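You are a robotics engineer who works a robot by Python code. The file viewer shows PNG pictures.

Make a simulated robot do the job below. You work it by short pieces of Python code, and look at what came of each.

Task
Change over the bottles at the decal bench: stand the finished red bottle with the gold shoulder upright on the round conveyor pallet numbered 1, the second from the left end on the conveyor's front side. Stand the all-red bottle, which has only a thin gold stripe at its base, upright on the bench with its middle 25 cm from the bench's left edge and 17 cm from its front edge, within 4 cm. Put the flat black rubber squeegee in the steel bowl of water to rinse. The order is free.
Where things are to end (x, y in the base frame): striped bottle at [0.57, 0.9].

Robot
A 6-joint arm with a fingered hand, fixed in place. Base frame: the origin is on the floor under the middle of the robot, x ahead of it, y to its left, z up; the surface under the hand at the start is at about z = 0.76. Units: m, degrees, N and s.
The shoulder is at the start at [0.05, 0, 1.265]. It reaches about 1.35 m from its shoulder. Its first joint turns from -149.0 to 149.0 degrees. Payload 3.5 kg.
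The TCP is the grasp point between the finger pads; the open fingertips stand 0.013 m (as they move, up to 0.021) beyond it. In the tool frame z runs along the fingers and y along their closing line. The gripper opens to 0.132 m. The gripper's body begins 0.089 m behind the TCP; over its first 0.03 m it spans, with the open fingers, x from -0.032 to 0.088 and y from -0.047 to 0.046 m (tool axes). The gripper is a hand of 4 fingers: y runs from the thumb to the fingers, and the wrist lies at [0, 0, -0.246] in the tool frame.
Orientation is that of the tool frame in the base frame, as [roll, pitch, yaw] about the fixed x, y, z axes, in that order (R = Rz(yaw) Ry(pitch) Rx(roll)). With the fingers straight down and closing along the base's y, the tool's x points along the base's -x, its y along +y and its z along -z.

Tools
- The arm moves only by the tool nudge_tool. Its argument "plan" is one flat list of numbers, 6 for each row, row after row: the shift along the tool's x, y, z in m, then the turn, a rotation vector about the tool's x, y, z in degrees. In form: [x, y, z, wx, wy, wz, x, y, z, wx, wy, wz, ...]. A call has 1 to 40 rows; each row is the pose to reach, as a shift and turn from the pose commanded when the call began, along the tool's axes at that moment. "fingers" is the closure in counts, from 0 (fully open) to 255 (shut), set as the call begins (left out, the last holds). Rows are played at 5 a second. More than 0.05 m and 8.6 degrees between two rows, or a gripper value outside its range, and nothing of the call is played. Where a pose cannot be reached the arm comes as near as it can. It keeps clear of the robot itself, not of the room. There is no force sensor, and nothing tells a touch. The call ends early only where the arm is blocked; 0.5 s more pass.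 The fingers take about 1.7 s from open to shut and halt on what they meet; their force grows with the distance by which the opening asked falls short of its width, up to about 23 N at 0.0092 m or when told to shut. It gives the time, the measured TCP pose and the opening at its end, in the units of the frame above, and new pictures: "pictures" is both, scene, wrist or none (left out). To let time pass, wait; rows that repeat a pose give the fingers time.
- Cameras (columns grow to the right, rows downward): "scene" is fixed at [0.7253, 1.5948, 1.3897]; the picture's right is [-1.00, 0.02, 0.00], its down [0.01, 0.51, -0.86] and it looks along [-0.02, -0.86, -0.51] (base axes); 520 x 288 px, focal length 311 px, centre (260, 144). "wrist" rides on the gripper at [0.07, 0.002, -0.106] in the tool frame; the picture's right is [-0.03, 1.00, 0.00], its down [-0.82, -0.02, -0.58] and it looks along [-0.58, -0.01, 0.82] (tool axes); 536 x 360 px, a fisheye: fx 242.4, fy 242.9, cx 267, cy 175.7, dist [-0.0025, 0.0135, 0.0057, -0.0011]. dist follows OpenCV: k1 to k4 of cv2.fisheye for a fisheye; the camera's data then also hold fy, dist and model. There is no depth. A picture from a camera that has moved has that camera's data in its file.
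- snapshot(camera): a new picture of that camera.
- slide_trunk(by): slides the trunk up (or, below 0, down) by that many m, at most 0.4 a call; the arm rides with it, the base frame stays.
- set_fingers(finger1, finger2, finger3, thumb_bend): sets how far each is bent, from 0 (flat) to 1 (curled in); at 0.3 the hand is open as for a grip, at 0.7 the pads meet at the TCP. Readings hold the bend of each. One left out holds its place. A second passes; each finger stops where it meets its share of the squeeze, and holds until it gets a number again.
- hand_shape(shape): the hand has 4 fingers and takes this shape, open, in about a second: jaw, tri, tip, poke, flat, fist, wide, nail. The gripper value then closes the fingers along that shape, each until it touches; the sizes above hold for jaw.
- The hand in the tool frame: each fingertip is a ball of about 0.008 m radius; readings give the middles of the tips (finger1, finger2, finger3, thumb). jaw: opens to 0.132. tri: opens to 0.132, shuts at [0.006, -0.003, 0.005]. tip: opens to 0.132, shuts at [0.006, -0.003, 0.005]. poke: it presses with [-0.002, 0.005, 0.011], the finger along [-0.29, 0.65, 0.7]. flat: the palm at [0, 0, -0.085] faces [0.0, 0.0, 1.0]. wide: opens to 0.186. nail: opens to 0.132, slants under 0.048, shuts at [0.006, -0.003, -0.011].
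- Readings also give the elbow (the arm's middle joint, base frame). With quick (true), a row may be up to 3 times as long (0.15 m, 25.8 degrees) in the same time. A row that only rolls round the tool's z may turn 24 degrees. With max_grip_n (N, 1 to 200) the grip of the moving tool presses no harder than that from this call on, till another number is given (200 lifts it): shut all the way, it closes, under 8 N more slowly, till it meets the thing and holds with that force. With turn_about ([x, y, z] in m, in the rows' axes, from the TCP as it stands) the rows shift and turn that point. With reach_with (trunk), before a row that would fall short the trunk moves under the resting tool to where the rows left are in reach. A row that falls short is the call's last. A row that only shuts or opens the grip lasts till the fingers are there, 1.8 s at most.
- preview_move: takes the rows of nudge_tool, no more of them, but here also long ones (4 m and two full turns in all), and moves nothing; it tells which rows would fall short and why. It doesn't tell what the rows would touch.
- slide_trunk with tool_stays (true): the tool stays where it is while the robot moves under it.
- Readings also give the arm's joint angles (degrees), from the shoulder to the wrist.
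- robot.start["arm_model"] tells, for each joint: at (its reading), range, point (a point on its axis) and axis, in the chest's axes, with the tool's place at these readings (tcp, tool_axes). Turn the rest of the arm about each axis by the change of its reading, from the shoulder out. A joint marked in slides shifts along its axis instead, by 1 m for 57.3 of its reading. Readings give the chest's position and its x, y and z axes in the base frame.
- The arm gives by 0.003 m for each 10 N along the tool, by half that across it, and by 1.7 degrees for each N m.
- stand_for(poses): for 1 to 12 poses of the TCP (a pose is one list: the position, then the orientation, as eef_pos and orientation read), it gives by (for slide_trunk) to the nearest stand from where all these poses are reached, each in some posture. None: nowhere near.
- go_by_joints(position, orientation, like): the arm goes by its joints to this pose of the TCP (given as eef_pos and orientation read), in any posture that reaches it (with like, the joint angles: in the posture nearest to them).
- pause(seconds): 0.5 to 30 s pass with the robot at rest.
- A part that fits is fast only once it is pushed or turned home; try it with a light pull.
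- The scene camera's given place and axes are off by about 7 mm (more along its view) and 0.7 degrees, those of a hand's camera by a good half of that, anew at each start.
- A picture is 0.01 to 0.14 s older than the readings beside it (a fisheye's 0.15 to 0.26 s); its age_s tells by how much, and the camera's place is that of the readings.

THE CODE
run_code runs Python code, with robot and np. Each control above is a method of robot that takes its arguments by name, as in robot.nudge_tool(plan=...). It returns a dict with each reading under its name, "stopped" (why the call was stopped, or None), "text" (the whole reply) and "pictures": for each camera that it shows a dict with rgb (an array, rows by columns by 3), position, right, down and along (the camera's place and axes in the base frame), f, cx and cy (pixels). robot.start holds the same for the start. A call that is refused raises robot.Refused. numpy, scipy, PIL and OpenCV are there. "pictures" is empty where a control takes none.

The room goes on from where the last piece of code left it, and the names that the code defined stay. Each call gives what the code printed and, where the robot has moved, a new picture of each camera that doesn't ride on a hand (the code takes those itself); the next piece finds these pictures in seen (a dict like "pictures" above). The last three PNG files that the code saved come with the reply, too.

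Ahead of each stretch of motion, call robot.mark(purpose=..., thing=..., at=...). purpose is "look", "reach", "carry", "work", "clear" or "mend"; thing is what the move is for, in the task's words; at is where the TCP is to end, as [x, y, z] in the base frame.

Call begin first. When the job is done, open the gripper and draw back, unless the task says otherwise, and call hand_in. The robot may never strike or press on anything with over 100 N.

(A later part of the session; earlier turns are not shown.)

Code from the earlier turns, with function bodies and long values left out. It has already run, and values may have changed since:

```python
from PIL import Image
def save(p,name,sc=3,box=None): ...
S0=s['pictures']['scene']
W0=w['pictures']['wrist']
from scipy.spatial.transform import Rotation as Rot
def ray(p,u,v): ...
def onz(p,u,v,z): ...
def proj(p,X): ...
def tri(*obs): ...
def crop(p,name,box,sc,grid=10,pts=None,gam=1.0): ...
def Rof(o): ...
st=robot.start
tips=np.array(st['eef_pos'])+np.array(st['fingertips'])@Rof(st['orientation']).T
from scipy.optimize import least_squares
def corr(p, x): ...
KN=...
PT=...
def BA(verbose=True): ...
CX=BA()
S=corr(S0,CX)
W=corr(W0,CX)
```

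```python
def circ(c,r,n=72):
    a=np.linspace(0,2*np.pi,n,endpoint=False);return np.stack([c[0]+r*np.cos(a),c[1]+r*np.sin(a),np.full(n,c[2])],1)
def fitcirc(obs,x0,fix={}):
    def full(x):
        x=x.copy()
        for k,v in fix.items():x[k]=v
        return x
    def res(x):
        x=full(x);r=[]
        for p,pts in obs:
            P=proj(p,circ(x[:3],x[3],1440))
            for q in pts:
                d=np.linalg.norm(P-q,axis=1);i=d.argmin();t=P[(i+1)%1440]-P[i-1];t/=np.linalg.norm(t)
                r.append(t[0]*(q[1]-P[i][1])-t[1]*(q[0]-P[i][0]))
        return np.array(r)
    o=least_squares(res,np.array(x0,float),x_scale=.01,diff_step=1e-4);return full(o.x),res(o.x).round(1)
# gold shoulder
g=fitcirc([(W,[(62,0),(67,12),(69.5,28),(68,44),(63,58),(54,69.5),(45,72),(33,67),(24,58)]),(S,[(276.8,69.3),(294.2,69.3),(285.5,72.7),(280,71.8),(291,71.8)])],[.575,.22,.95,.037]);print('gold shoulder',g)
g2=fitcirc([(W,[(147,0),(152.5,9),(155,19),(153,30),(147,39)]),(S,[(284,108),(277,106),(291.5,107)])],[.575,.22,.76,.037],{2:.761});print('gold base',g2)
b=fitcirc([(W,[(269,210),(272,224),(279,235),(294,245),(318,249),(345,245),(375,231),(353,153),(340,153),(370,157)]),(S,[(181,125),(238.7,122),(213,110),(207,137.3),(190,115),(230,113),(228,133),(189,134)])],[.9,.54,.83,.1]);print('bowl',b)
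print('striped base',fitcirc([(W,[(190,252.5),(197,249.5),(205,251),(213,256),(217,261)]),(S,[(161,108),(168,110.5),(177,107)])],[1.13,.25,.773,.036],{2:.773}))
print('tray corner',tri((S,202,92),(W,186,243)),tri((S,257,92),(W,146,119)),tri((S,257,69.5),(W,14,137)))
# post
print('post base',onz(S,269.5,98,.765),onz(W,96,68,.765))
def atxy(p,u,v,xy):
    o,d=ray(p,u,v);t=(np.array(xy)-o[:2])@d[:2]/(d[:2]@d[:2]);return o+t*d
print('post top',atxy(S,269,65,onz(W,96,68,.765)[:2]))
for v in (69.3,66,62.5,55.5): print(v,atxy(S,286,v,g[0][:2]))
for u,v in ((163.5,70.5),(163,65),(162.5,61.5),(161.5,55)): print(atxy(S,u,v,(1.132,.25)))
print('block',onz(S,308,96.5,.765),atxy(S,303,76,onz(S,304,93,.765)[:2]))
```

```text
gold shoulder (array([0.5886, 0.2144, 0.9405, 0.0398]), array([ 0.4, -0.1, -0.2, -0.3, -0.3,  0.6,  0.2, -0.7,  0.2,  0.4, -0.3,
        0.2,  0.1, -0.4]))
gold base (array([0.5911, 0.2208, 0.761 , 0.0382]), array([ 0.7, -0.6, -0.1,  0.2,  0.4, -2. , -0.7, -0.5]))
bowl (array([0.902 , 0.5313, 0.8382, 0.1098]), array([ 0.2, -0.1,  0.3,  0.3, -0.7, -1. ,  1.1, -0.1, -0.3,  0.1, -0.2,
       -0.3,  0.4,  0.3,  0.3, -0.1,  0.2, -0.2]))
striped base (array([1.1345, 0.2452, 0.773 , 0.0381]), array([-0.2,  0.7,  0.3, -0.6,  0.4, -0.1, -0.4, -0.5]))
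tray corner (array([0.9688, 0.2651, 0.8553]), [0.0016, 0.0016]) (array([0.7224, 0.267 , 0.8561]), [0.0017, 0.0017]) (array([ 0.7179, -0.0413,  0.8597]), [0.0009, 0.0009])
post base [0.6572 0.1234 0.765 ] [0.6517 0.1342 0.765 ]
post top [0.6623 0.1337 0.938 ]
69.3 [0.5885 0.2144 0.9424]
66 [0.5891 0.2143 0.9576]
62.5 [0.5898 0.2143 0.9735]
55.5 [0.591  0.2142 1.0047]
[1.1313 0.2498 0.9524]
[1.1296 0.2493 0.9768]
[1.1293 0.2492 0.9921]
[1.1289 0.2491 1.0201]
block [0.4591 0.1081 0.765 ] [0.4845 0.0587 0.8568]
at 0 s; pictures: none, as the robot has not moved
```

```python
from scipy.spatial.transform import Slerp
from scipy.interpolate import CubicSpline, PchipInterpolator
def RT(psi,th):
    p,t=np.radians([psi,th]);z=np.array([np.cos(t)*np.cos(p),np.cos(t)*np.sin(p),-np.sin(t)]);y=np.array([-np.sin(p),np.cos(p),0]);return np.stack([np.cross(y,z),y,z],1)
def eul(R):return Rot.from_matrix(R).as_euler('xyz',degrees=True)
CUR={'p':np.array(st['eef_pos']),'R':Rof(st['orientation'])}
def rows(poses,cur=None):
    cur=cur or CUR;out=[]
    for p,R in poses:
        out+=list(cur['R'].T@(np.array(p)-cur['p']))+list(Rot.from_matrix(cur['R'].T@R).as_rotvec(degrees=True))
    return [float(round(v,5)) for v in out]
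def path(W,step=.035,dang=6.,ease=True):
    # W: rows of x,y,z,psi,theta ; smooth curve, eased at the ends
    W=np.array(W,float);seg=np.maximum(np.linalg.norm(np.diff(W[:,:3],axis=0),axis=1)/step,np.linalg.norm(np.diff(W[:,3:],axis=0),axis=1)/dang)
    s=np.concatenate([[0],np.cumsum(seg)]);f=PchipInterpolator(s,W)
    ss=np.linspace(0,s[-1],800);Q=f(ss);d=np.maximum(np.linalg.norm(np.diff(Q[:,:3],axis=0),axis=1)/step,np.linalg.norm(np.diff(Q[:,3:],axis=0),axis=1)/dang)
    c=np.concatenate([[0],np.cumsum(d)]);L=c[-1]
    n=int(np.ceil(L))+(2 if ease else 0);w=np.ones(n)
    if ease and n>=4:w[0]=.45;w[1]=.85;w[-1]=.3;w[-2]=.65
    t=np.cumsum(w)/w.sum()*L
    return f(np.interp(t,c,ss))
def P2(Q):return [(q[:3],RT(q[3],q[4])) for q in Q]
def wr(Q):
    o=[]
    for p,R in P2(Q):
        w=p-.246*R[:,2];a=np.array([w[0]-.05,w[1],0]);o.append([np.linalg.norm(a),np.degrees(np.arctan2(a[1],a[0])),w[2],np.degrees(np.arccos(a@R[:,2]/np.linalg.norm(a)))])
    return np.array(o)
G=np.array([.589,.216,.761])
Q=path([[.6904,.4194,1.019,0,90],[.57,.37,.985,-25,62],[.518,.290,.925,-46,40]])
print(np.hstack([Q,wr(Q)]).round(3))
r=robot.preview_move(plan=rows(P2(Q)));print(r['text'])
r=robot.preview_move(plan=rows([(CUR['p']+[0,0,-.2],CUR['R'])]));print(r['text'])
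print(robot.stand_for(poses=[list(q[:3])+list(eul(RT(q[3],q[4]))) for q in Q[-1:]])['text'])
```

```text
[[  0.68    0.418   1.018  -1.63   88.11    0.75   33.888   1.264  88.462]
 [  0.662   0.414   1.016  -4.724  84.551   0.721  35.218   1.261  85.825]
 [  0.642   0.408   1.012  -8.384  80.383   0.689  36.898   1.254  83.249]
 [  0.623   0.401   1.007 -12.067  76.235   0.661  38.688   1.246  81.342]
 [  0.606   0.393   1.001 -15.772  72.106   0.636  40.559   1.235  80.192]
 [  0.59    0.384   0.995 -19.497  67.996   0.614  42.472   1.223  79.859]
 [  0.576   0.375   0.988 -23.243  63.905   0.597  44.373   1.209  80.357]
 [  0.564   0.364   0.981 -27.01   59.832   0.583  46.192   1.194  81.649]
 [  0.552   0.352   0.972 -30.801  55.783   0.571  47.836   1.176  83.639]
 [  0.542   0.339   0.962 -34.616  51.756   0.561  49.248   1.155  86.207]
 [  0.532   0.323   0.95  -38.454  47.75    0.553  50.38    1.132  89.216]
 [  0.524   0.307   0.938 -42.314  43.766   0.547  51.187   1.108  92.527]
 [  0.52    0.295   0.929 -44.834  41.187   0.544  51.518   1.091  94.776]
 [  0.518   0.29    0.925 -46.     40.      0.543  51.616   1.083  95.827]]
would fall short: row 2, 3, 4, 5, 6, 7, 8, 9, 10, 11, 12, 13, 14 (row 2: the arm can't take that pose from this posture; short by 0.01 m and 2.0 degrees; no clear posture reaches the last pose from here; with reach_with the robot looks for a place from which the rows are in reach)
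fingertips at the last pose, as now bent (base frame): [[0.565, 0.347, 0.908], [0.582, 0.331, 0.936], [0.475, 0.228, 0.936], [0.459, 0.244, 0.908]]
would fall short: row 1 (row 1: the arm can't take that pose from this posture; short by 0.199 m and 0.0 degrees; the last pose is in reach with the trunk moved by -0.2 m; with reach_with the robot looks for a place from which the rows are in reach)
fingertips at the last pose, as now bent (base frame): [[0.672, 0.494, 0.814], [0.708, 0.494, 0.814], [0.708, 0.346, 0.814], [0.672, 0.346, 0.814]]
by: None
at 0 s; pictures: scene
```

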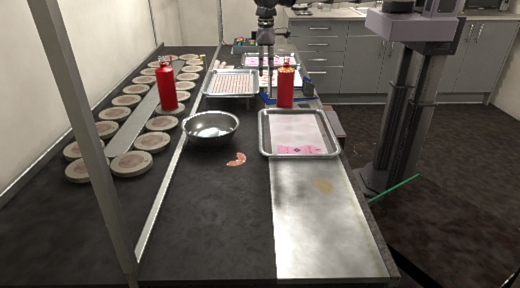

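```python
def flat(Q,zw):
    Q=np.array(Q,float).copy();Q[:,2]=zw-.246*np.sin(np.radians(Q[:,4]));return Q
def pv(poses):
    t=robot.preview_move(plan=rows(poses))['text'];return t.split('\nfingertips')[0]
Qf=flat(Q,1.265)
print('flat',pv(P2(Qf)))
for dz in (-.003,-.006,-.01,-.02,-.03,-.05,.02):
    print(dz,pv([(CUR['p']+[0,0,dz],CUR['R'])]))
for q in ([.518,.29,.925,-46,40],[.589,.216,.886,-46,40],[.589,.216,.886,-60,40],[1.132,.4,.9,10,40],[.494,.21,.77,0,90],[.57,.9,.886,60,40],[.69,.42,.9,0,90]):
    print(q,robot.stand_for(poses=[[float(v) for v in list(q[:3])+list(eul(RT(q[3],q[4])))]])['text'],wr([q]))
```

```text
flat every row is in reach
-0.003 every row is in reach
-0.006 would fall short: row 1 (row 1: the arm can't take that pose from this posture; short by 0.006 m and 0.0 degrees; no clear posture reaches the last pose from here; with reach_with the robot looks for a place from which the rows are in reach)
-0.01 would fall short: row 1 (row 1: the arm can't take that pose from this posture; short by 0.01 m and 0.0 degrees; no clear posture reaches the last pose from here; with reach_with the robot looks for a place from which the rows are in reach)
-0.02 would fall short: row 1 (row 1: the arm can't take that pose from this posture; short by 0.02 m and 0.0 degrees; no clear posture reaches the last pose from here; with reach_with the robot looks for a place from which the rows are in reach)
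-0.03 would fall short: row 1 (row 1: the arm can't take that pose from this posture; short by 0.03 m and 0.0 degrees; no clear posture reaches the last pose from here; with reach_with the robot looks for a place from which the rows are in reach)
-0.05 would fall short: row 1 (row 1: the arm can't take that pose from this posture; short by 0.049 m and 0.0 degrees; the last pose is in reach with the trunk moved by -0.05 m; with reach_with the robot looks for a place from which the rows are in reach)
0.02 would fall short: row 1 (row 1: the arm can't take that pose from this posture; short by 0.02 m and 0.0 degrees; no clear posture reaches the last pose from here; with reach_with the robot looks for a place from which the rows are in reach)
[0.518, 0.29, 0.925, -46, 40] by: None [[ 0.5429 51.6164  1.0831 95.8274]]
[0.589, 0.216, 0.886, -46, 40] by: None [[ 0.5386 40.7437  1.0441 87.5061]]
[0.589, 0.216, 0.886, -60, 40] by: None [[ 0.5845 40.4497  1.0441 97.9864]]
[1.132, 0.4, 0.9, 10, 40] by: None [[ 0.9687 22.2797  1.0581 41.5378]]
[0.494, 0.21, 0.77, 0, 90] by: None [[ 0.4912 25.3129  1.016  90.    ]]
[0.57, 0.9, 0.886, 60, 40] by: None [[ 0.851  59.9776  1.0441 40.    ]]
[0.69, 0.42, 0.9, 0, 90] by: None [[ 0.7655 33.2749  1.146  90.    ]]
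at 0 s; pictures: scene
```

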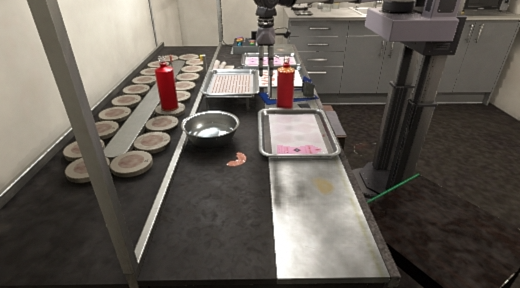

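```python
R0=Rof(st['orientation']);p0=np.array(st['eef_pos'])
CAMP=R0.T@(W0['position']-p0);CAMR=R0.T@np.stack([W0['right'],W0['down'],W0['along']],1)
def vcam(p,R):
    q={k:v for k,v in W0.items() if k!='rgb'};q['position']=p+R@CAMP;q['right'],q['down'],q['along']=(R@CAMR).T;return q
def wpath(Wp,zw,step=.035,dang=6.,ease=True):
    # rows x,y,psi,theta with the wrist at the height zw
    Wp=np.array(Wp,float);Q=np.insert(Wp,2,0,axis=1);Q=flat(Q,zw)
    return flat(path(Q,step,dang,ease),zw)
ZW=1.019+.246
Q=wpath([[.6904,.4194,0,90],[.60,.32,-30,68],[.587,.218,-46,40]],ZW)
for q,(p,R),w_ in zip(Q,P2(Q),wr(Q)):
    c=vcam(p,R);print(q.round(3),w_.round(2),proj(c,[[.494,.21,.76],[.589,.216,.94],[.589,.216,.76]]).round(0).ravel())
print(pv(P2(Q)))
```

```text
[ 0.682  0.414  1.019 -2.323 88.904] [ 0.75 33.41  1.26 89.11] [121. -26.  48.  51. 134.  30.]
[ 0.666  0.402  1.019 -6.626 86.665] [ 0.73 33.84  1.26 87.46] [121. -14.  58.  76. 139.  41.]
[  0.649   0.388   1.02  -11.533  83.752] [ 0.7  34.48  1.26 85.67] [123.  -3.  75.  99. 148.  50.]
[  0.633   0.373   1.022 -16.251  80.542] [ 0.67 35.24  1.26 84.13] [129.   5.  96. 115. 159.  55.]
[  0.62    0.358   1.025 -20.754  77.036] [ 0.64 36.08  1.26 82.95] [137.   7. 118. 123. 172.  55.]
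[  0.609   0.342   1.029 -25.013  73.238] [ 0.62 36.94  1.26 82.21] [146.   4. 141. 123. 185.  49.]
[  0.601   0.325   1.035 -28.989  69.145] [ 0.6  37.72  1.26 81.91] [155.  -5. 162. 116. 198.  38.]
[  0.597   0.307   1.042 -32.644  64.763] [ 0.59 38.4   1.26 82.04] [163. -19. 181. 101. 210.  22.]
[  0.594   0.289   1.052 -35.972  60.128] [ 0.57 39.1   1.26 82.63] [170. -37. 199.  82. 222.   2.]
[  0.591   0.271   1.063 -38.98   55.278] [ 0.56 39.77  1.26 83.62] [177. -59. 216.  58. 232. -21.]
[  0.589   0.253   1.076 -41.672  50.247] [ 0.55 40.36  1.26 84.92] [184. -85. 232.  30. 242. -48.]
[  0.587   0.235   1.091 -44.045  45.057] [ 0.54 40.8   1.26 86.36] [ 189. -116.  248.   -2.  252.  -78.]
[  0.587   0.223   1.102 -45.415  41.609] [ 0.54 40.99  1.26 87.31] [ 192. -139.  257.  -26.  258. -100.]
[  0.587   0.218   1.107 -46.     40.   ] [ 0.54 41.04  1.26 87.74] [ 193. -150.  262.  -37.  261. -110.]
every row is in reach
at 0 s; pictures: scene
```

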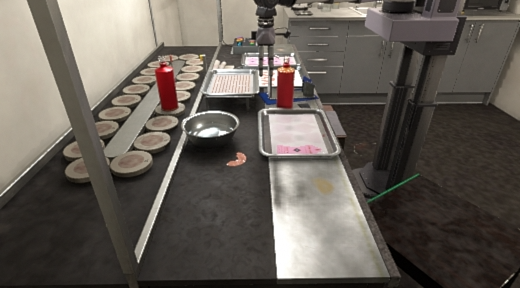

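```python
LOG=[]
def upd(r):
    LOG.append(r)
    print({k:r.get(k) for k in ('stopped','t','eef_pos','orientation','grip_width','bend','joint angles','chest position')})
def go(Q,**kw):
    poses=P2(Q) if not isinstance(Q,list) else Q
    r=robot.nudge_tool(plan=rows(poses),**kw);upd(r)
    if r['stopped'] is None:CUR['p'],CUR['R']=np.array(poses[-1][0]),poses[-1][1]
    else:CUR['p'],CUR['R']=np.array(r['eef_pos']),Rof(r['orientation']);print(r['text'])
    print('err',np.array(r['eef_pos'])-CUR['p'])
    return r
def trunk(by):
    r=robot.slide_trunk(by=float(by));upd(r);CUR['p']=CUR['p']+[0,0,by];print('err',np.array(r['eef_pos'])-CUR['p']);return r
Q=wpath([[.6904,.4194,0,90],[.59,.345,-34,75]],ZW)
c=vcam(*P2(Q)[-1]);print(proj(c,[[.494,.21,.76],[.589,.216,.94],[.589,.216,.76]]).round(0).ravel(),pv(P2(Q)))
robot.mark(purpose='reach',thing='red bottle with the gold shoulder',at=[.587,.218,.891])
r=go(Q,pictures='both')
W1=r['pictures']['wrist'];S1=r['pictures']['scene'];r1=r
save(W1,'w.png',2.5)
```

```text
[155.  36. 165. 153. 199.  74.] every row is in reach
{'stopped': None, 't': 2.3, 'eef_pos': [0.5906, 0.3453, 1.0279], 'orientation': [179.9, 14.8, 146.1], 'grip_width': 0.1318, 'bend': [0.3, 0.3, 0.3, 0.3], 'joint angles': [-37.9, 0.0, 3.4, 4.6, -14.0, -85.4, -17.7], 'chest position': [0.001, -0.0001, 1.265]}
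err [0.0006 0.0003 0.0005]
at 2 s; pictures: scene, w.png
```

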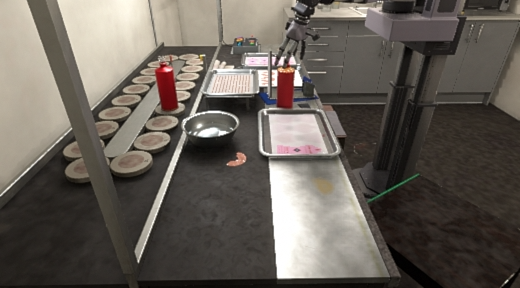

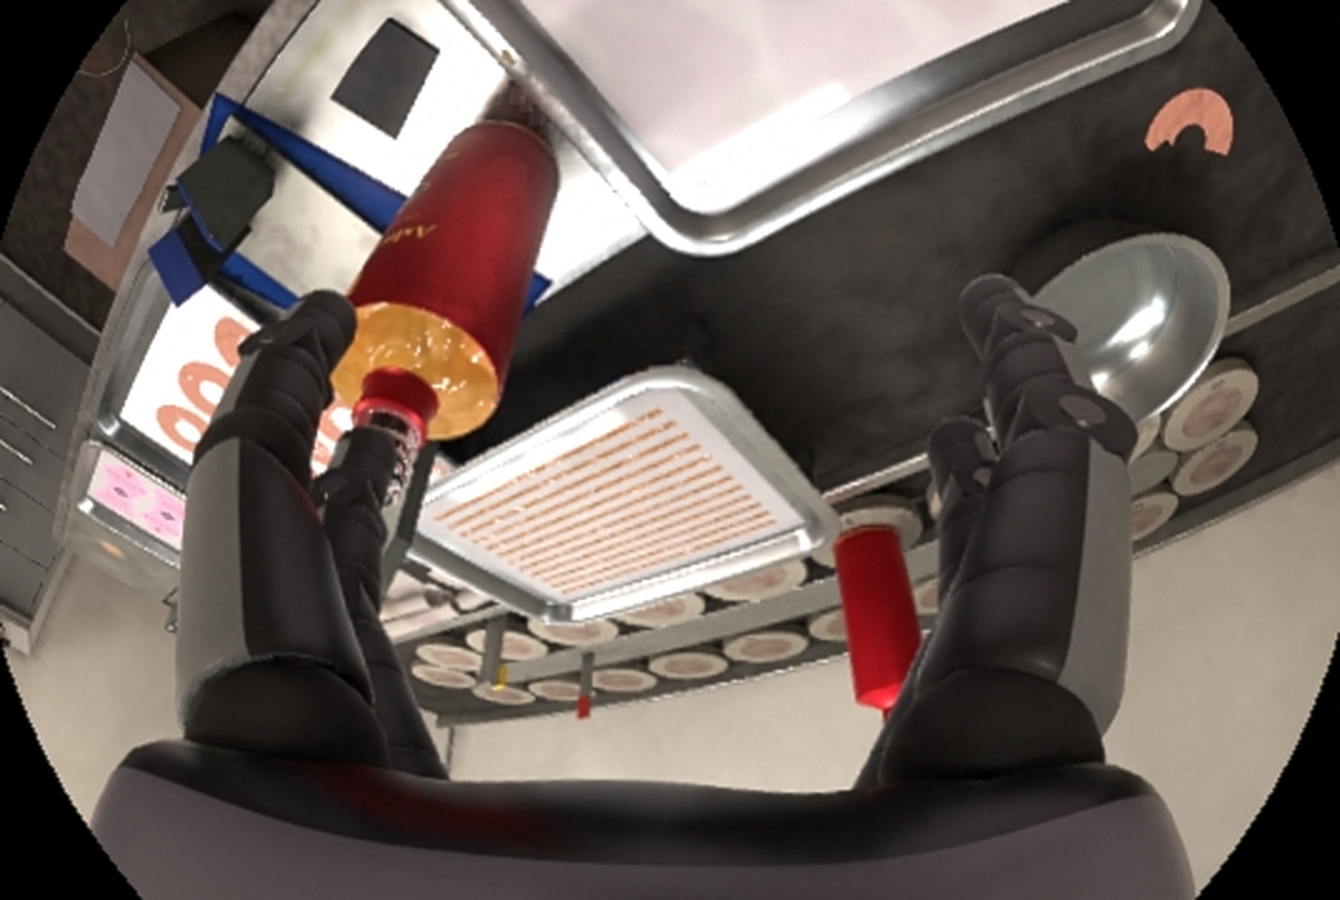

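```python
Wc=corr(W1,CX)
pts=np.vstack([proj(Wc,circ([.5886,.2144,.9405],.0398)),proj(Wc,circ([.591,.2208,.761],.038))])
crop(W1,'a.png',(110,0,240,110),10,pts=pts)
crop(W1,'b.png',(110,100,240,240),8,pts=pts)
crop(W1,'c.png',(300,20,520,300),4,pts=np.vstack([proj(Wc,circ([1.1345,.2452,.773],.038)),proj(Wc,circ([1.1345,.2452,.953],.039)),proj(Wc,circ([.902,.5313,.838],.11))]))
```

```text
at 2 s; pictures: a.png, b.png, c.png
```

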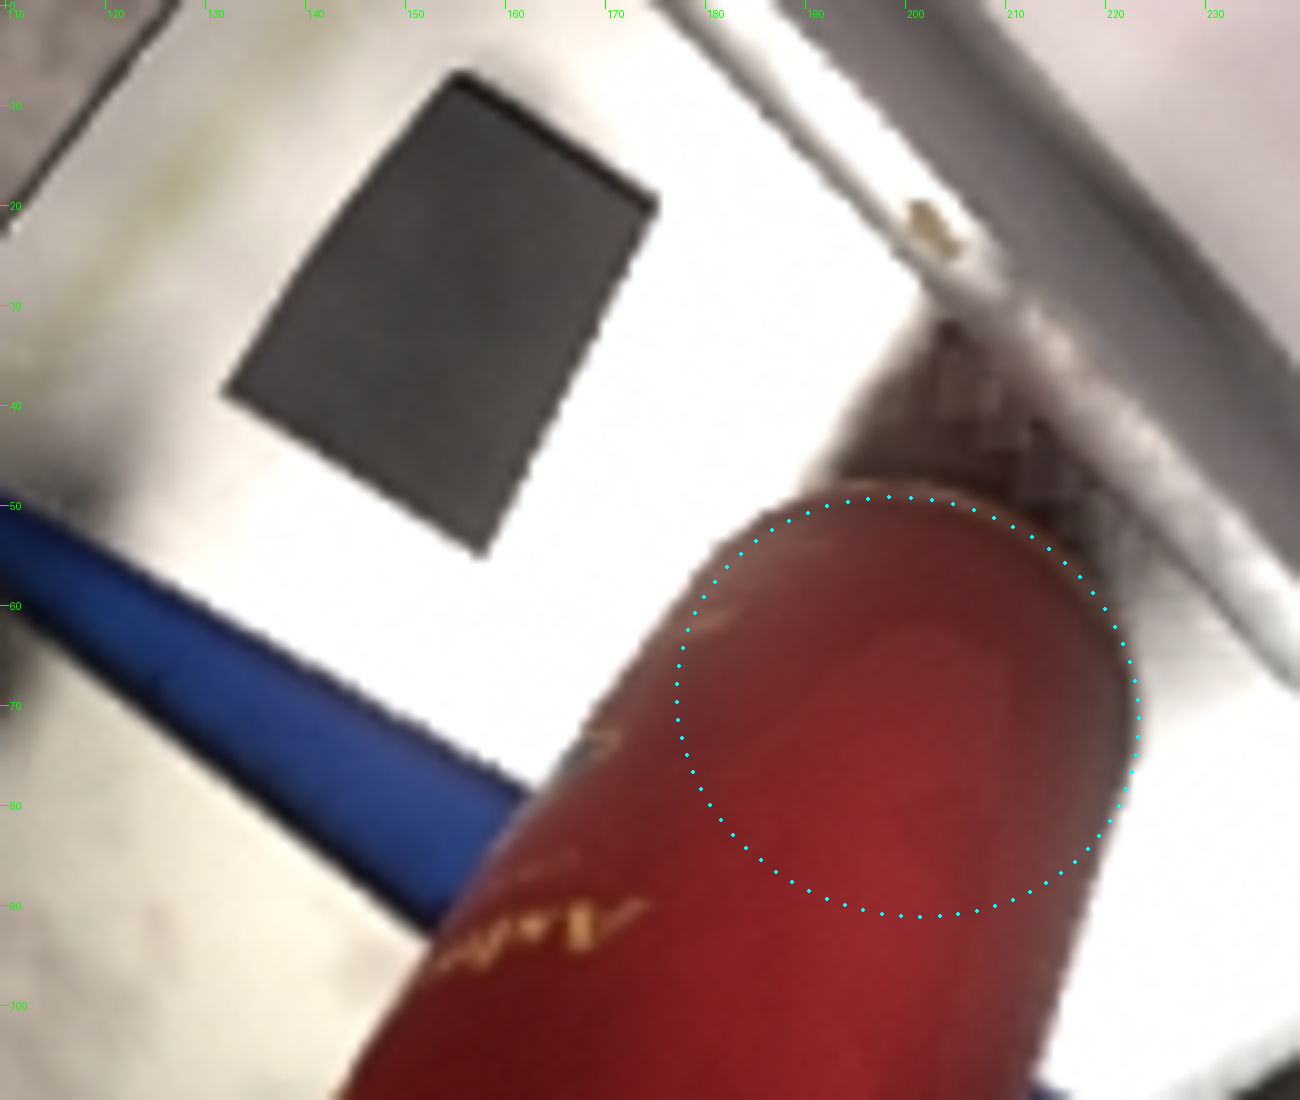

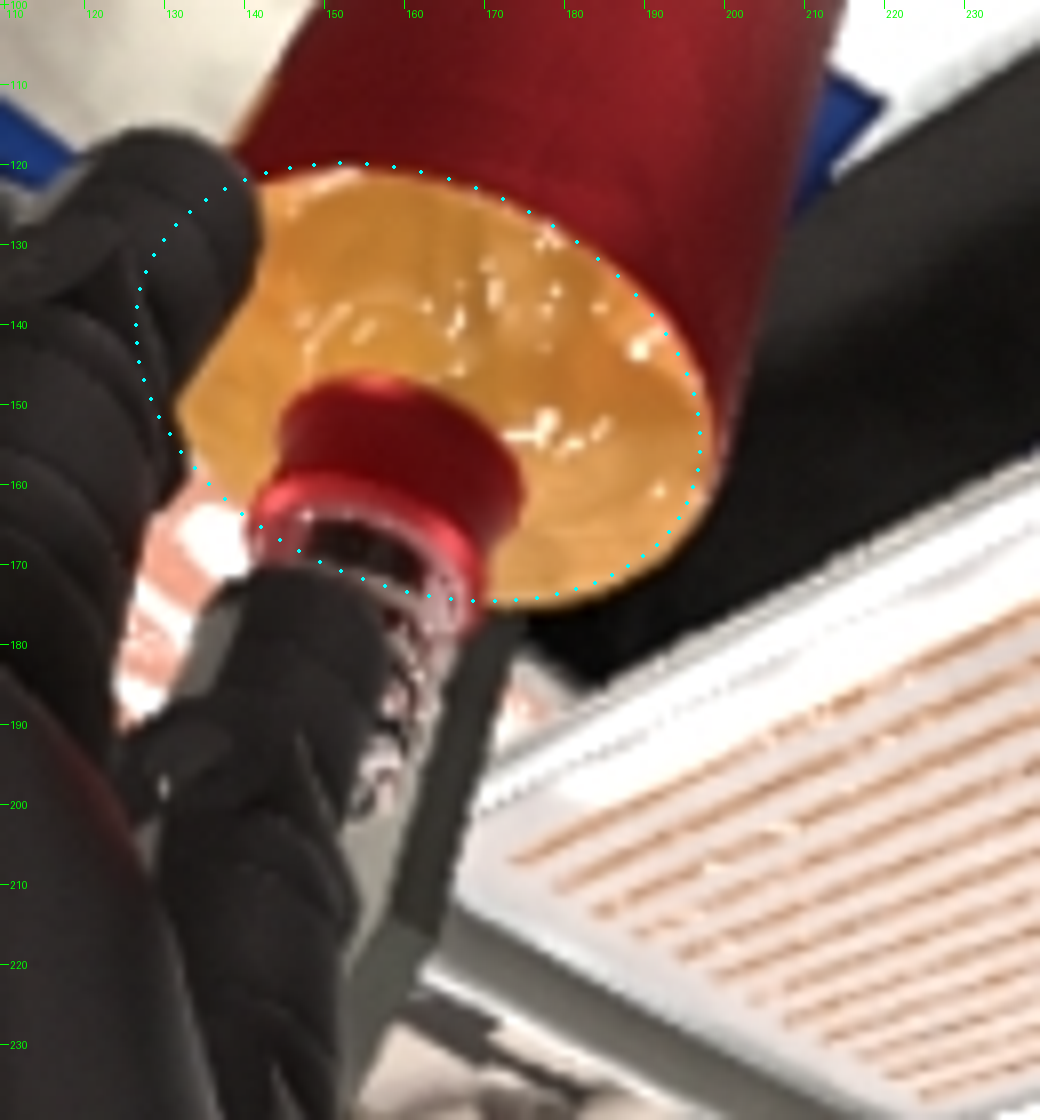

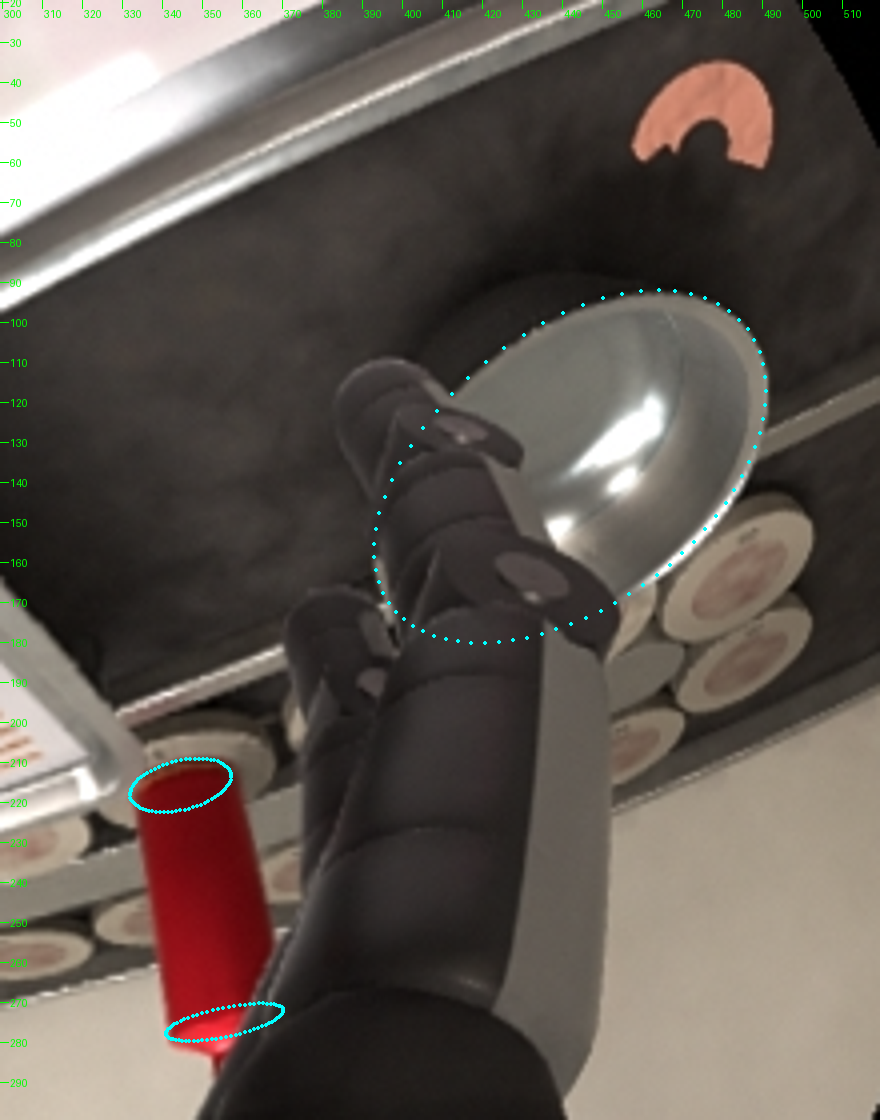

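```python
PT['blue'][0].append((W1,220,112.5))
PT['sqA']=([(W1,132,38.7),(S0,307,103.2)],.765)
PT['sqB']=([(W1,157.8,55.2),(S0,297.3,103.5)],.765)
CX=BA()
S=corr(S0,CX);W=corr(W0,CX);Wc=corr(W1,CX)
g=fitcirc([(W,[(62,0),(67,12),(69.5,28),(68,44),(63,58),(54,69.5),(45,72),(33,67),(24,58)]),(S,[(276.8,69.3),(294.2,69.3),(285.5,72.7),(280,71.8),(291,71.8)]),(Wc,[(143,122.3),(155,120.5),(170,124),(185,132.5),(196,145),(199,157),(195,167),(185,174),(173,175.5),(135,159),(131.5,151)])],[.589,.215,.94,.039]);print('gold shoulder',g)
g2=fitcirc([(W,[(147,0),(152.5,9),(155,19),(153,30),(147,39)]),(Wc,[(187,50.5),(198,47.5),(210,50),(218,55.5),(223,67)])],[.59,.22,.76,.037],{2:.761});print('gold base',g2)
SQ=np.array([onz(Wc,u,v,.765) for u,v in ((132,38.7),(157.8,55.2),(174.5,21.3),(154.5,8))]);print(SQ,SQ.mean(0))
print(onz(Wc,155.7,6.3,.761),onz(Wc,175.3,19.3,.761))
print('post top',tri((Wc,162,216),(S,269,65)),atxy(Wc,162,216,(.655,.13)))
crop(S1,'a.png',(240,0,340,115),9,gam=.8)
```

```text
cam [-0.0091 -0.0041 -0.0013 -0.0017  0.0038  0.0036 -0.0004  0.0013  0.
  0.0015  0.0045  0.0023] cost 3.8914962220289846
[-1.1 -0.5 -0.2 -0.3  0.8  0.4 -0.1  0.3  0.   0.5  1.5  0.6 -0.   0.7
 -0.2 -0.2  0.5 -0.1 -0.2  0.5 -0.   0.3  0.2  0.3  0.   0.1 -0.   0.1
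  0.1  0.1 -0.   0.1 -0.1 -0.1  0.  -0.1 -0.   0.3 -0.1 -0.1  0.   0.1
  0.2  0.   0.  -0.   0.   0.  -0.5 -0.1  0.1 -0.3 -0.1  0.2 -0.   0.2
 -0.6 -0.5 -0.  -0.  -0.1 -0.1 -0. ]
p2 [1.131  0.4001 0.773 ]
p2l [1.0772 0.3999 0.7762]
p1 [1.1316 0.5505 0.7728]
blue [0.672  0.1927 0.7629]
dia [0.5761 0.6118 0.7641]
pinkc [0.6491 0.5749 0.7636]
sqA [0.4738 0.1805 0.7629]
sqB [0.5238 0.1914 0.7648]
gold shoulder (array([0.5893, 0.2186, 0.9439, 0.039 ]), array([ 0.3, -0.3, -0.4, -0.5, -0.4,  0.5,  0.2, -0.6,  0.2,  0.5, -0.3,
        0.5,  0.4, -0. ,  0.5,  0.6, -0.1, -0.4, -0.1,  0.2,  0.2,  0.5,
       -0.1,  0.4, -1.1]))
gold base (array([0.59  , 0.2196, 0.761 , 0.0403]), array([-0.4, -1.2, -0.4,  0. ,  0.1, -0.1,  0.5,  0.8,  1.1, -0.2]))
[[0.4739 0.1815 0.765 ]
 [0.5239 0.1914 0.765 ]
 [0.5045 0.2512 0.765 ]
 [0.4685 0.2441 0.765 ]] [0.4927 0.2171 0.765 ]
[0.4675 0.2455 0.761 ] [0.503  0.2526 0.761 ]
post top (array([0.6646, 0.1082, 0.9385]), [0.0079, 0.0079]) [0.6554 0.1302 0.9594]
at 2 s; pictures: a.png
```

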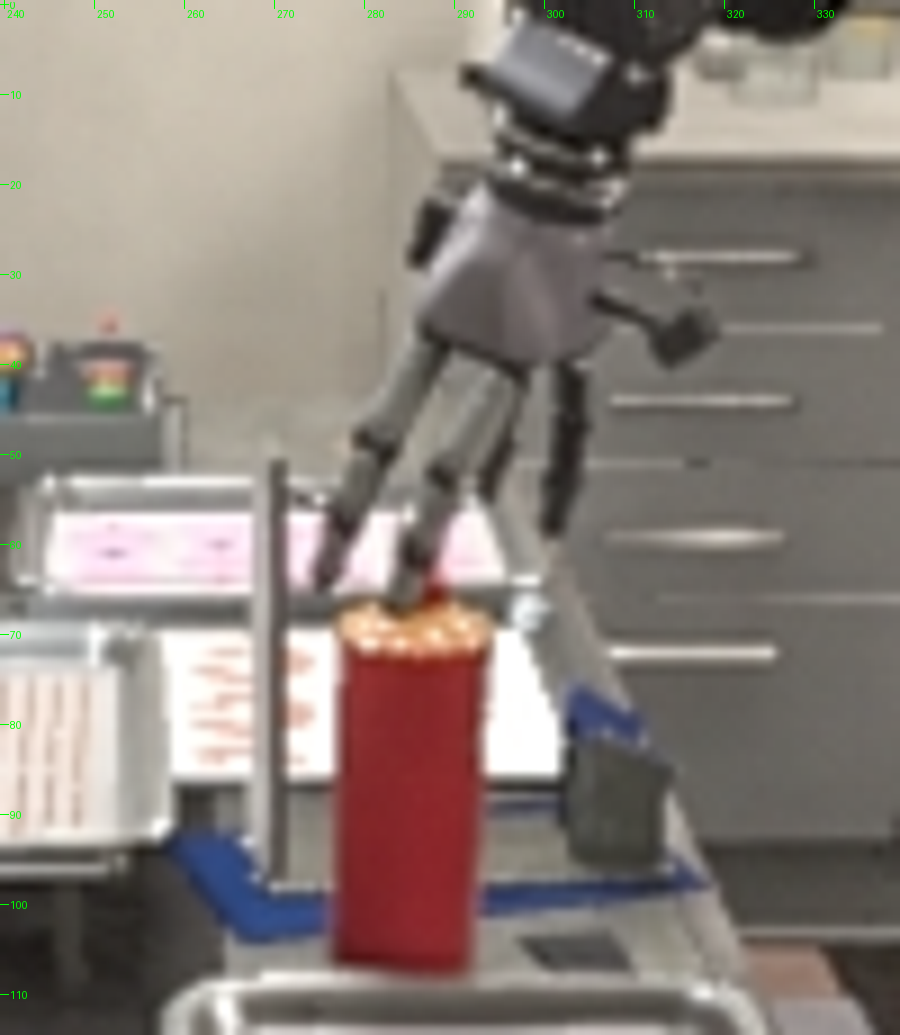

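```python
print('post top',atxy(S,269.5,50.5,(.655,.13)),atxy(S,269.5,50.5,(.665,.07)))
G=np.array([.5895,.219,.761])
def tcpxy(c,psi,off=.003):return np.array(c[:2])-off*np.array([np.cos(np.radians(psi)),np.sin(np.radians(psi))])
gx=tcpxy(G,-46)
Q=wpath([[.59,.345,-34,75],[.578,.28,-42,56],[gx[0],gx[1],-46,40]],ZW)
print(pv(P2(Q)))
r=go(Q)
r=trunk(-.15)
s=robot.snapshot(camera='scene')['pictures']['scene'];W2=robot.snapshot(camera='wrist')['pictures']['wrist']
Wc=corr(W2,CX)
crop(W2,'w.png',(0,0,536,360),2,grid=50,pts=np.vstack([proj(Wc,circ([G[0],G[1],.9435],.039)),proj(Wc,circ([G[0],G[1],.975],.017))]))
crop(s,'a.png',(240,0,460,140),6,gam=.8)
```

```text
post top [0.6607 0.1297 1.006 ] [0.6581 0.0703 0.9906]
every row is in reach
{'stopped': None, 't': 4.5, 'eef_pos': [0.5872, 0.221, 1.1071], 'orientation': [179.7, 50.0, 134.2], 'grip_width': 0.1318, 'bend': [0.3, 0.3, 0.3, 0.3], 'joint angles': [-41.3, 0.0, 1.1, 2.3, -49.9, -87.6, -1.9], 'chest position': [0.0014, 0.0002, 1.266]}
err [-0.0002 -0.0002  0.0002]
{'stopped': None, 't': 6.8, 'eef_pos': [0.5877, 0.2217, 0.9578], 'orientation': [179.8, 50.0, 134.2], 'grip_width': 0.1318, 'bend': [0.3, 0.3, 0.3, 0.3], 'joint angles': [-41.3, 0.0, 1.1, 2.3, -50.0, -87.6, -1.9], 'chest position': [-0.0004, 0.0001, 1.1164]}
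err [0.0003 0.0005 0.0009]
at 7 s; pictures: scene, w.png, a.png
```

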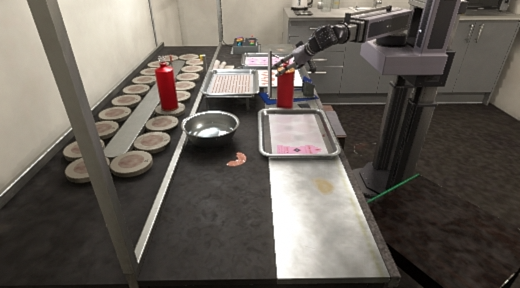

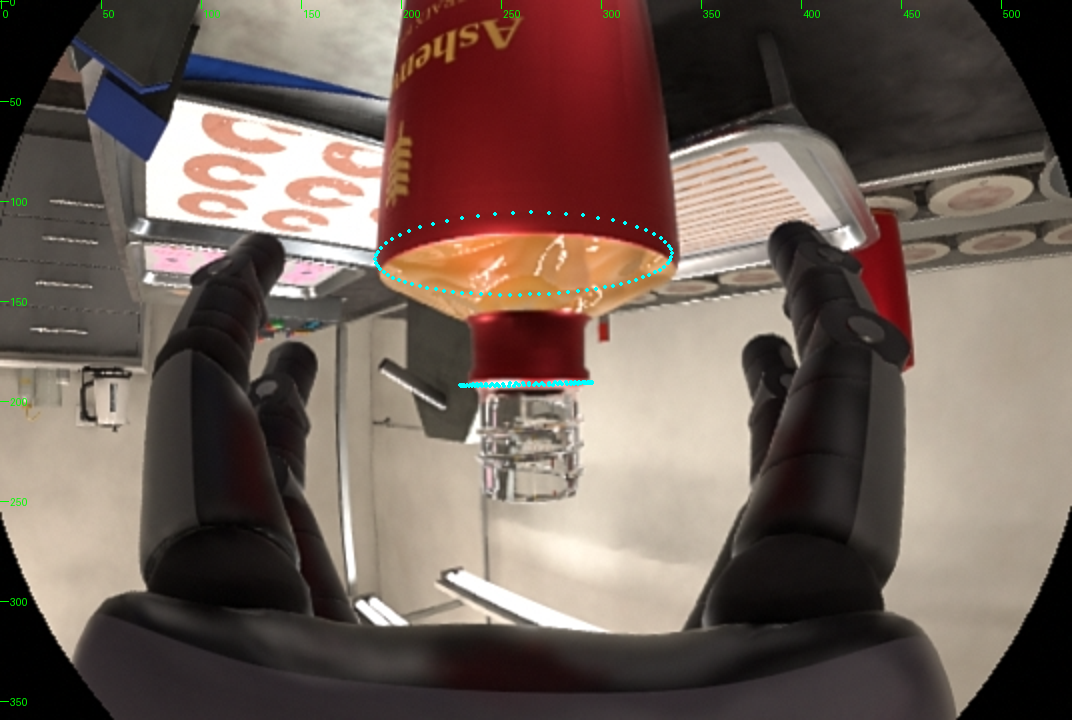

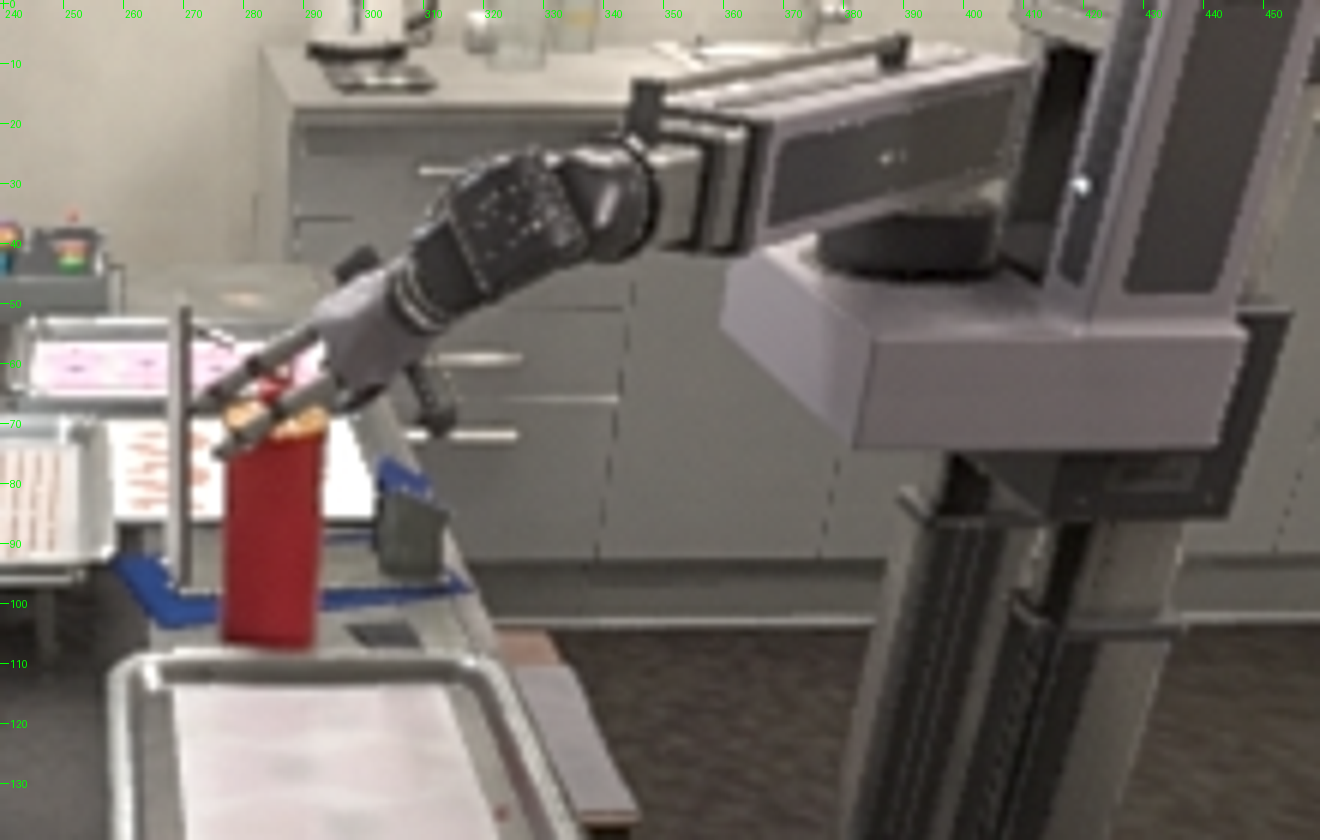

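```python
r=trunk(-.067)
r=robot.nudge_tool(plan=[0,0,0,0,0,0],fingers=255,pictures='both');upd(r);print(r['fingertips'])
W3=r['pictures']['wrist'];rg=r
Wc=corr(W3,CX)
crop(W3,'w.png',(0,0,536,360),2,grid=50,pts=np.vstack([proj(Wc,circ([G[0],G[1],.947],.039))]))
crop(r['pictures']['scene'],'a.png',(240,30,360,130),9,gam=.8)
```

```text
{'stopped': None, 't': 8.1, 'eef_pos': [0.5873, 0.2208, 0.8909], 'orientation': [179.9, 49.9, 134.2], 'grip_width': 0.1318, 'bend': [0.3, 0.3, 0.3, 0.3], 'joint angles': [-41.2, 0.0, 1.1, 2.3, -49.8, -87.6, -1.9], 'chest position': [0.0004, -0.0006, 1.0483]}
err [-0.0001 -0.0004  0.001 ]
{'stopped': None, 't': 11.4, 'eef_pos': [0.5876, 0.2208, 0.8906], 'orientation': [179.9, 49.7, 134.2], 'grip_width': 0.0697, 'bend': [0.48, 0.49, 0.5, 0.49], 'joint angles': [-41.2, 0.0, 1.1, 2.3, -49.8, -87.6, -2.0], 'chest position': [0.0005, -0.0005, 1.0483]}
[[0.0179, 0.044, 0.0052], [-0.0185, 0.0431, 0.0041], [-0.0181, -0.0412, 0.0053], [0.0186, -0.0428, 0.0049]]
at 11 s; pictures: scene, w.png, a.png
```

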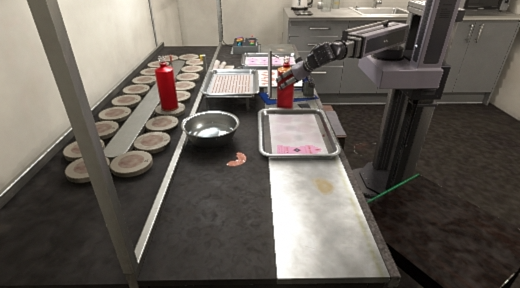

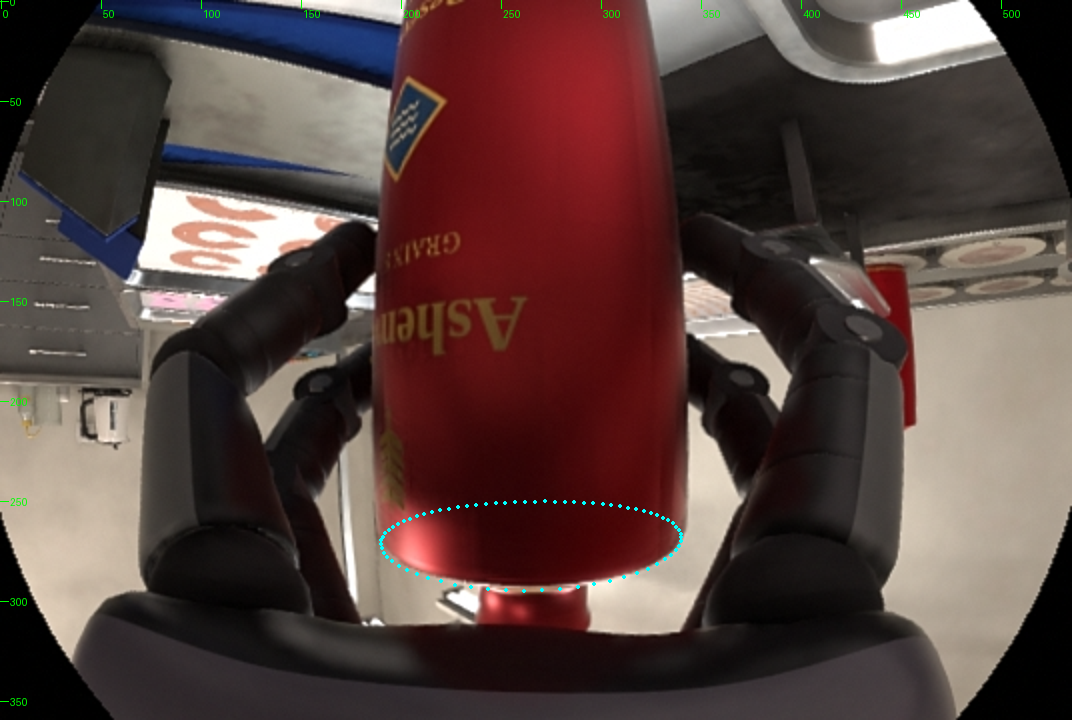

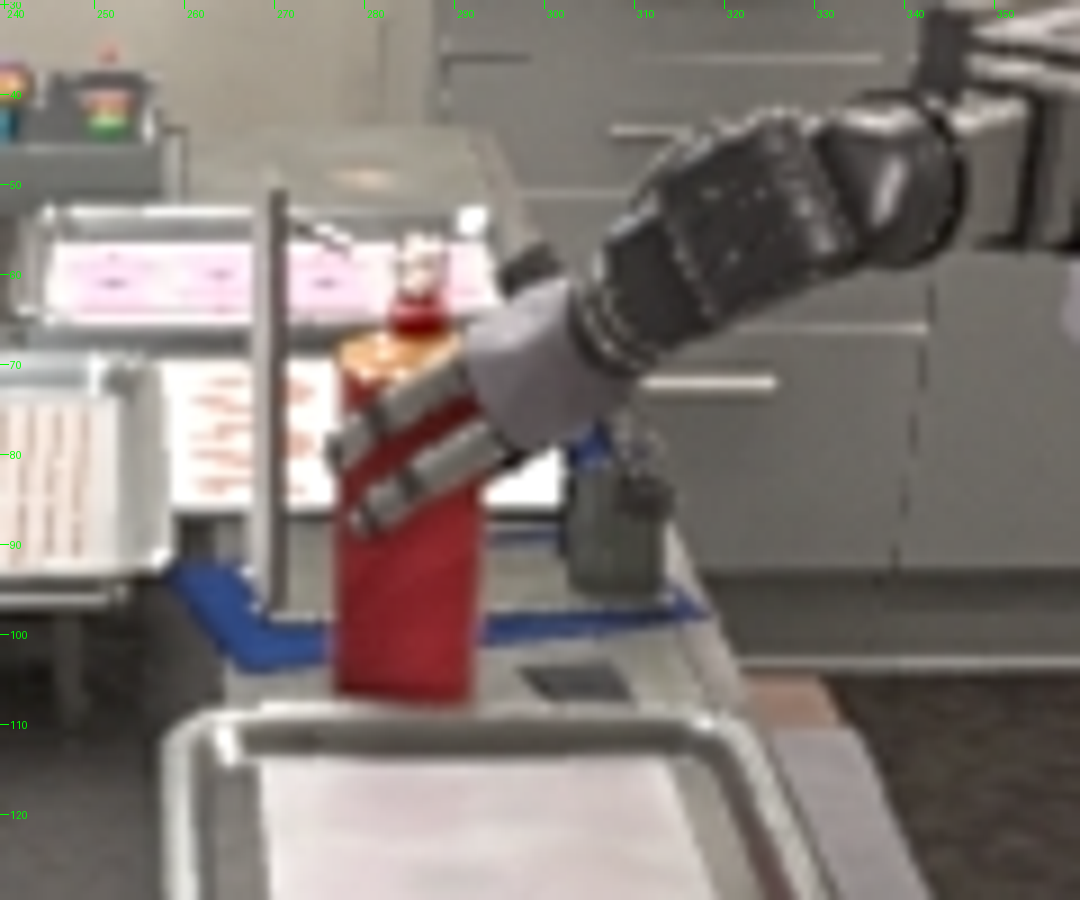

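```python
robot.mark(purpose='carry',thing='red bottle with the gold shoulder',at=[1.128,.400,.903])
r=trunk(.125);print(r['fingertips'])
s=robot.snapshot(camera='scene')['pictures']['scene'];W4=robot.snapshot(camera='wrist')['pictures']['wrist']
Wc=corr(W4,CX);Sc=corr(s,CX)
crop(W4,'w.png',(0,0,536,360),2,grid=50,pts=np.vstack([proj(Wc,circ([G[0],G[1],.947+.125],.039))]))
crop(s,'a.png',(240,0,360,110),9,gam=.8,pts=np.vstack([proj(Sc,circ([G[0],G[1],z+.125],.039,24)) for z in (.761,.945)]))
```

```text
{'stopped': None, 't': 13.3, 'eef_pos': [0.5875, 0.221, 1.0151], 'orientation': [-180.0, 50.0, 134.3], 'grip_width': 0.0687, 'bend': [0.48, 0.49, 0.5, 0.49], 'joint angles': [-41.3, 0.0, 1.1, 2.3, -50.0, -87.6, -1.9], 'chest position': [0.0006, -0.0001, 1.1741]}
err [ 0.0001 -0.0002  0.0002]
[[0.0179, 0.044, 0.0052], [-0.0185, 0.0431, 0.0041], [-0.0181, -0.0412, 0.0053], [0.0189, -0.0433, 0.005]]
at 13 s; pictures: scene, w.png, a.png
```

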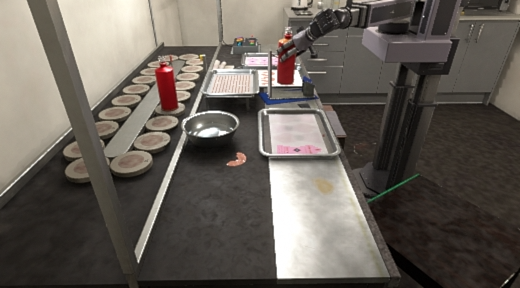

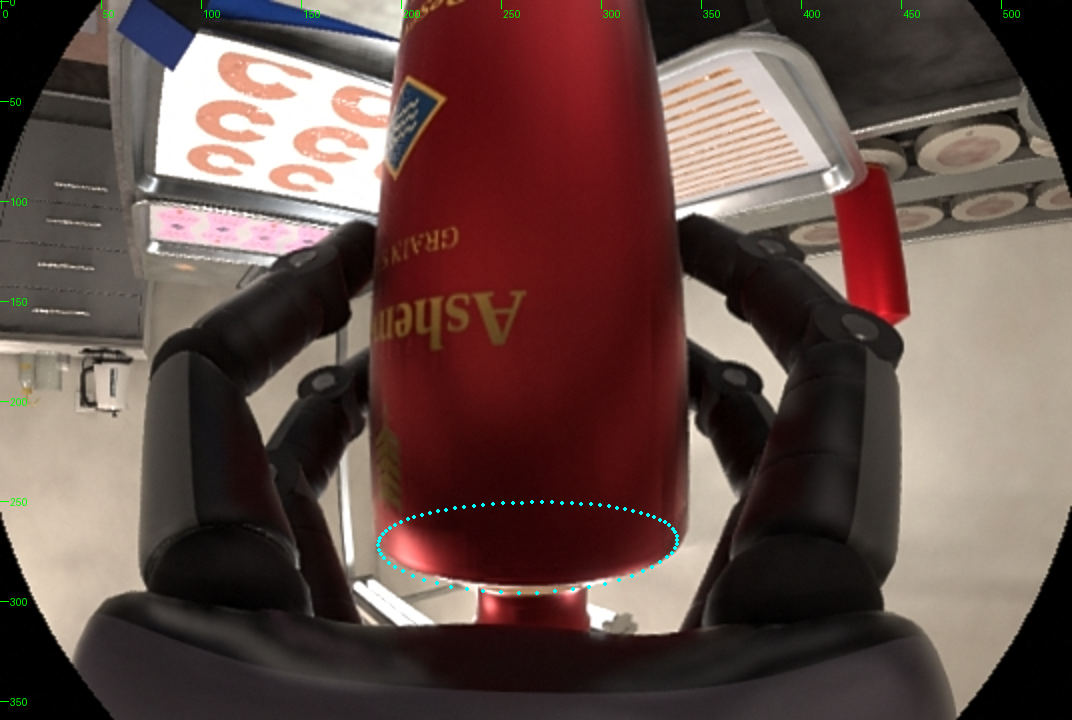

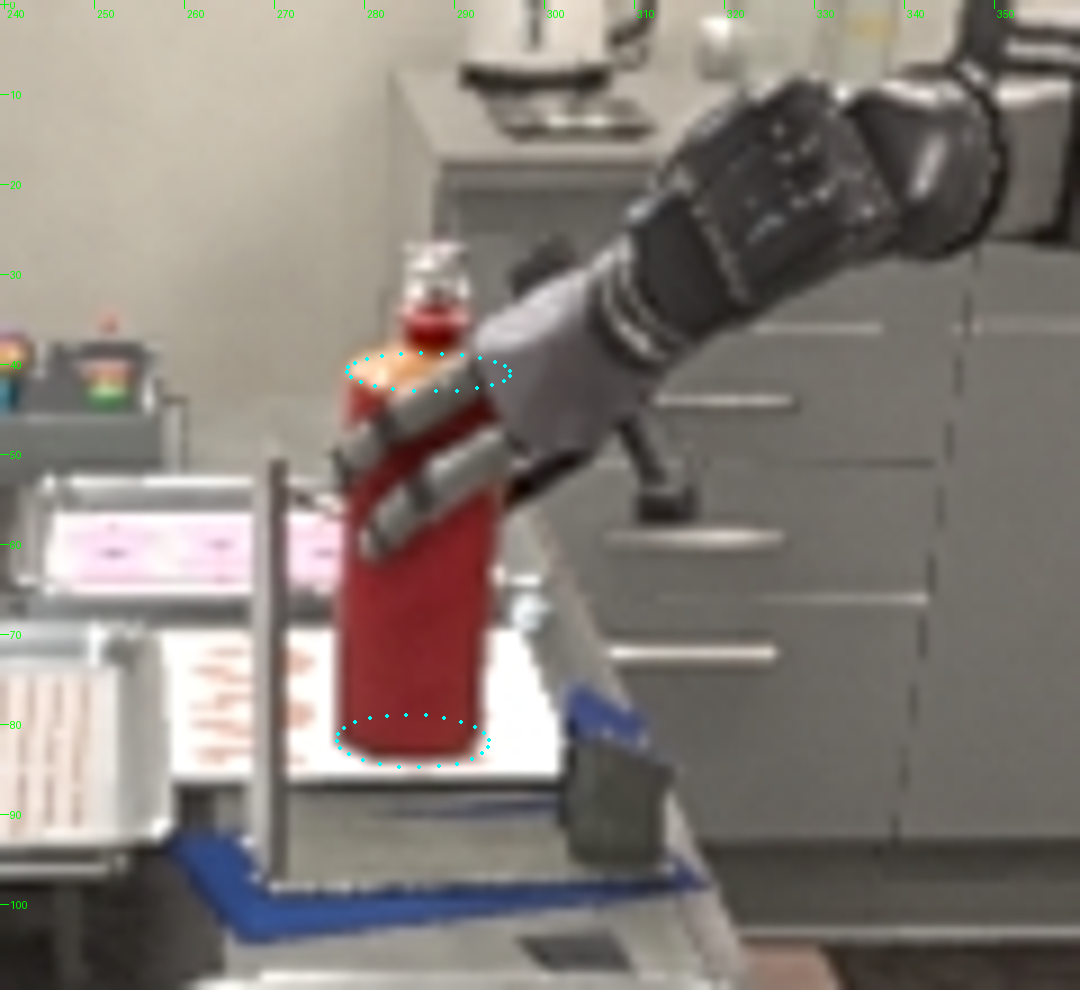

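```python
ims=[]
for Wk,box in ((W4,(410,40,536,170)),(W2,(410,60,536,190))):
    Wc=corr(Wk,CX)
    crop(Wk,'t.png',box,6,pts=np.vstack([proj(Wc,circ([1.131,.4001,.773],.07,36)),proj(Wc,circ([1.1345,.2452,.773],.039,24)),proj(Wc,circ([1.1345,.2452,.957],.039,24))]))
    ims.append(Image.open('t.png').copy())
o=Image.new('RGB',(ims[0].width*2,ims[0].height));o.paste(ims[0],(0,0));o.paste(ims[1],(ims[0].width,0));o.save('a.png')
crop(W0,'b.png',(170,225,360,285),8,pts=proj(W,circ([1.131,.4001,.773],.07,36)))
crop(S0,'t.png',(130,90,200,155),14,pts=proj(S,circ([1.131,.4001,.773],.07,36)))
```

```text
at 13 s; pictures: a.png, b.png, t.png
```

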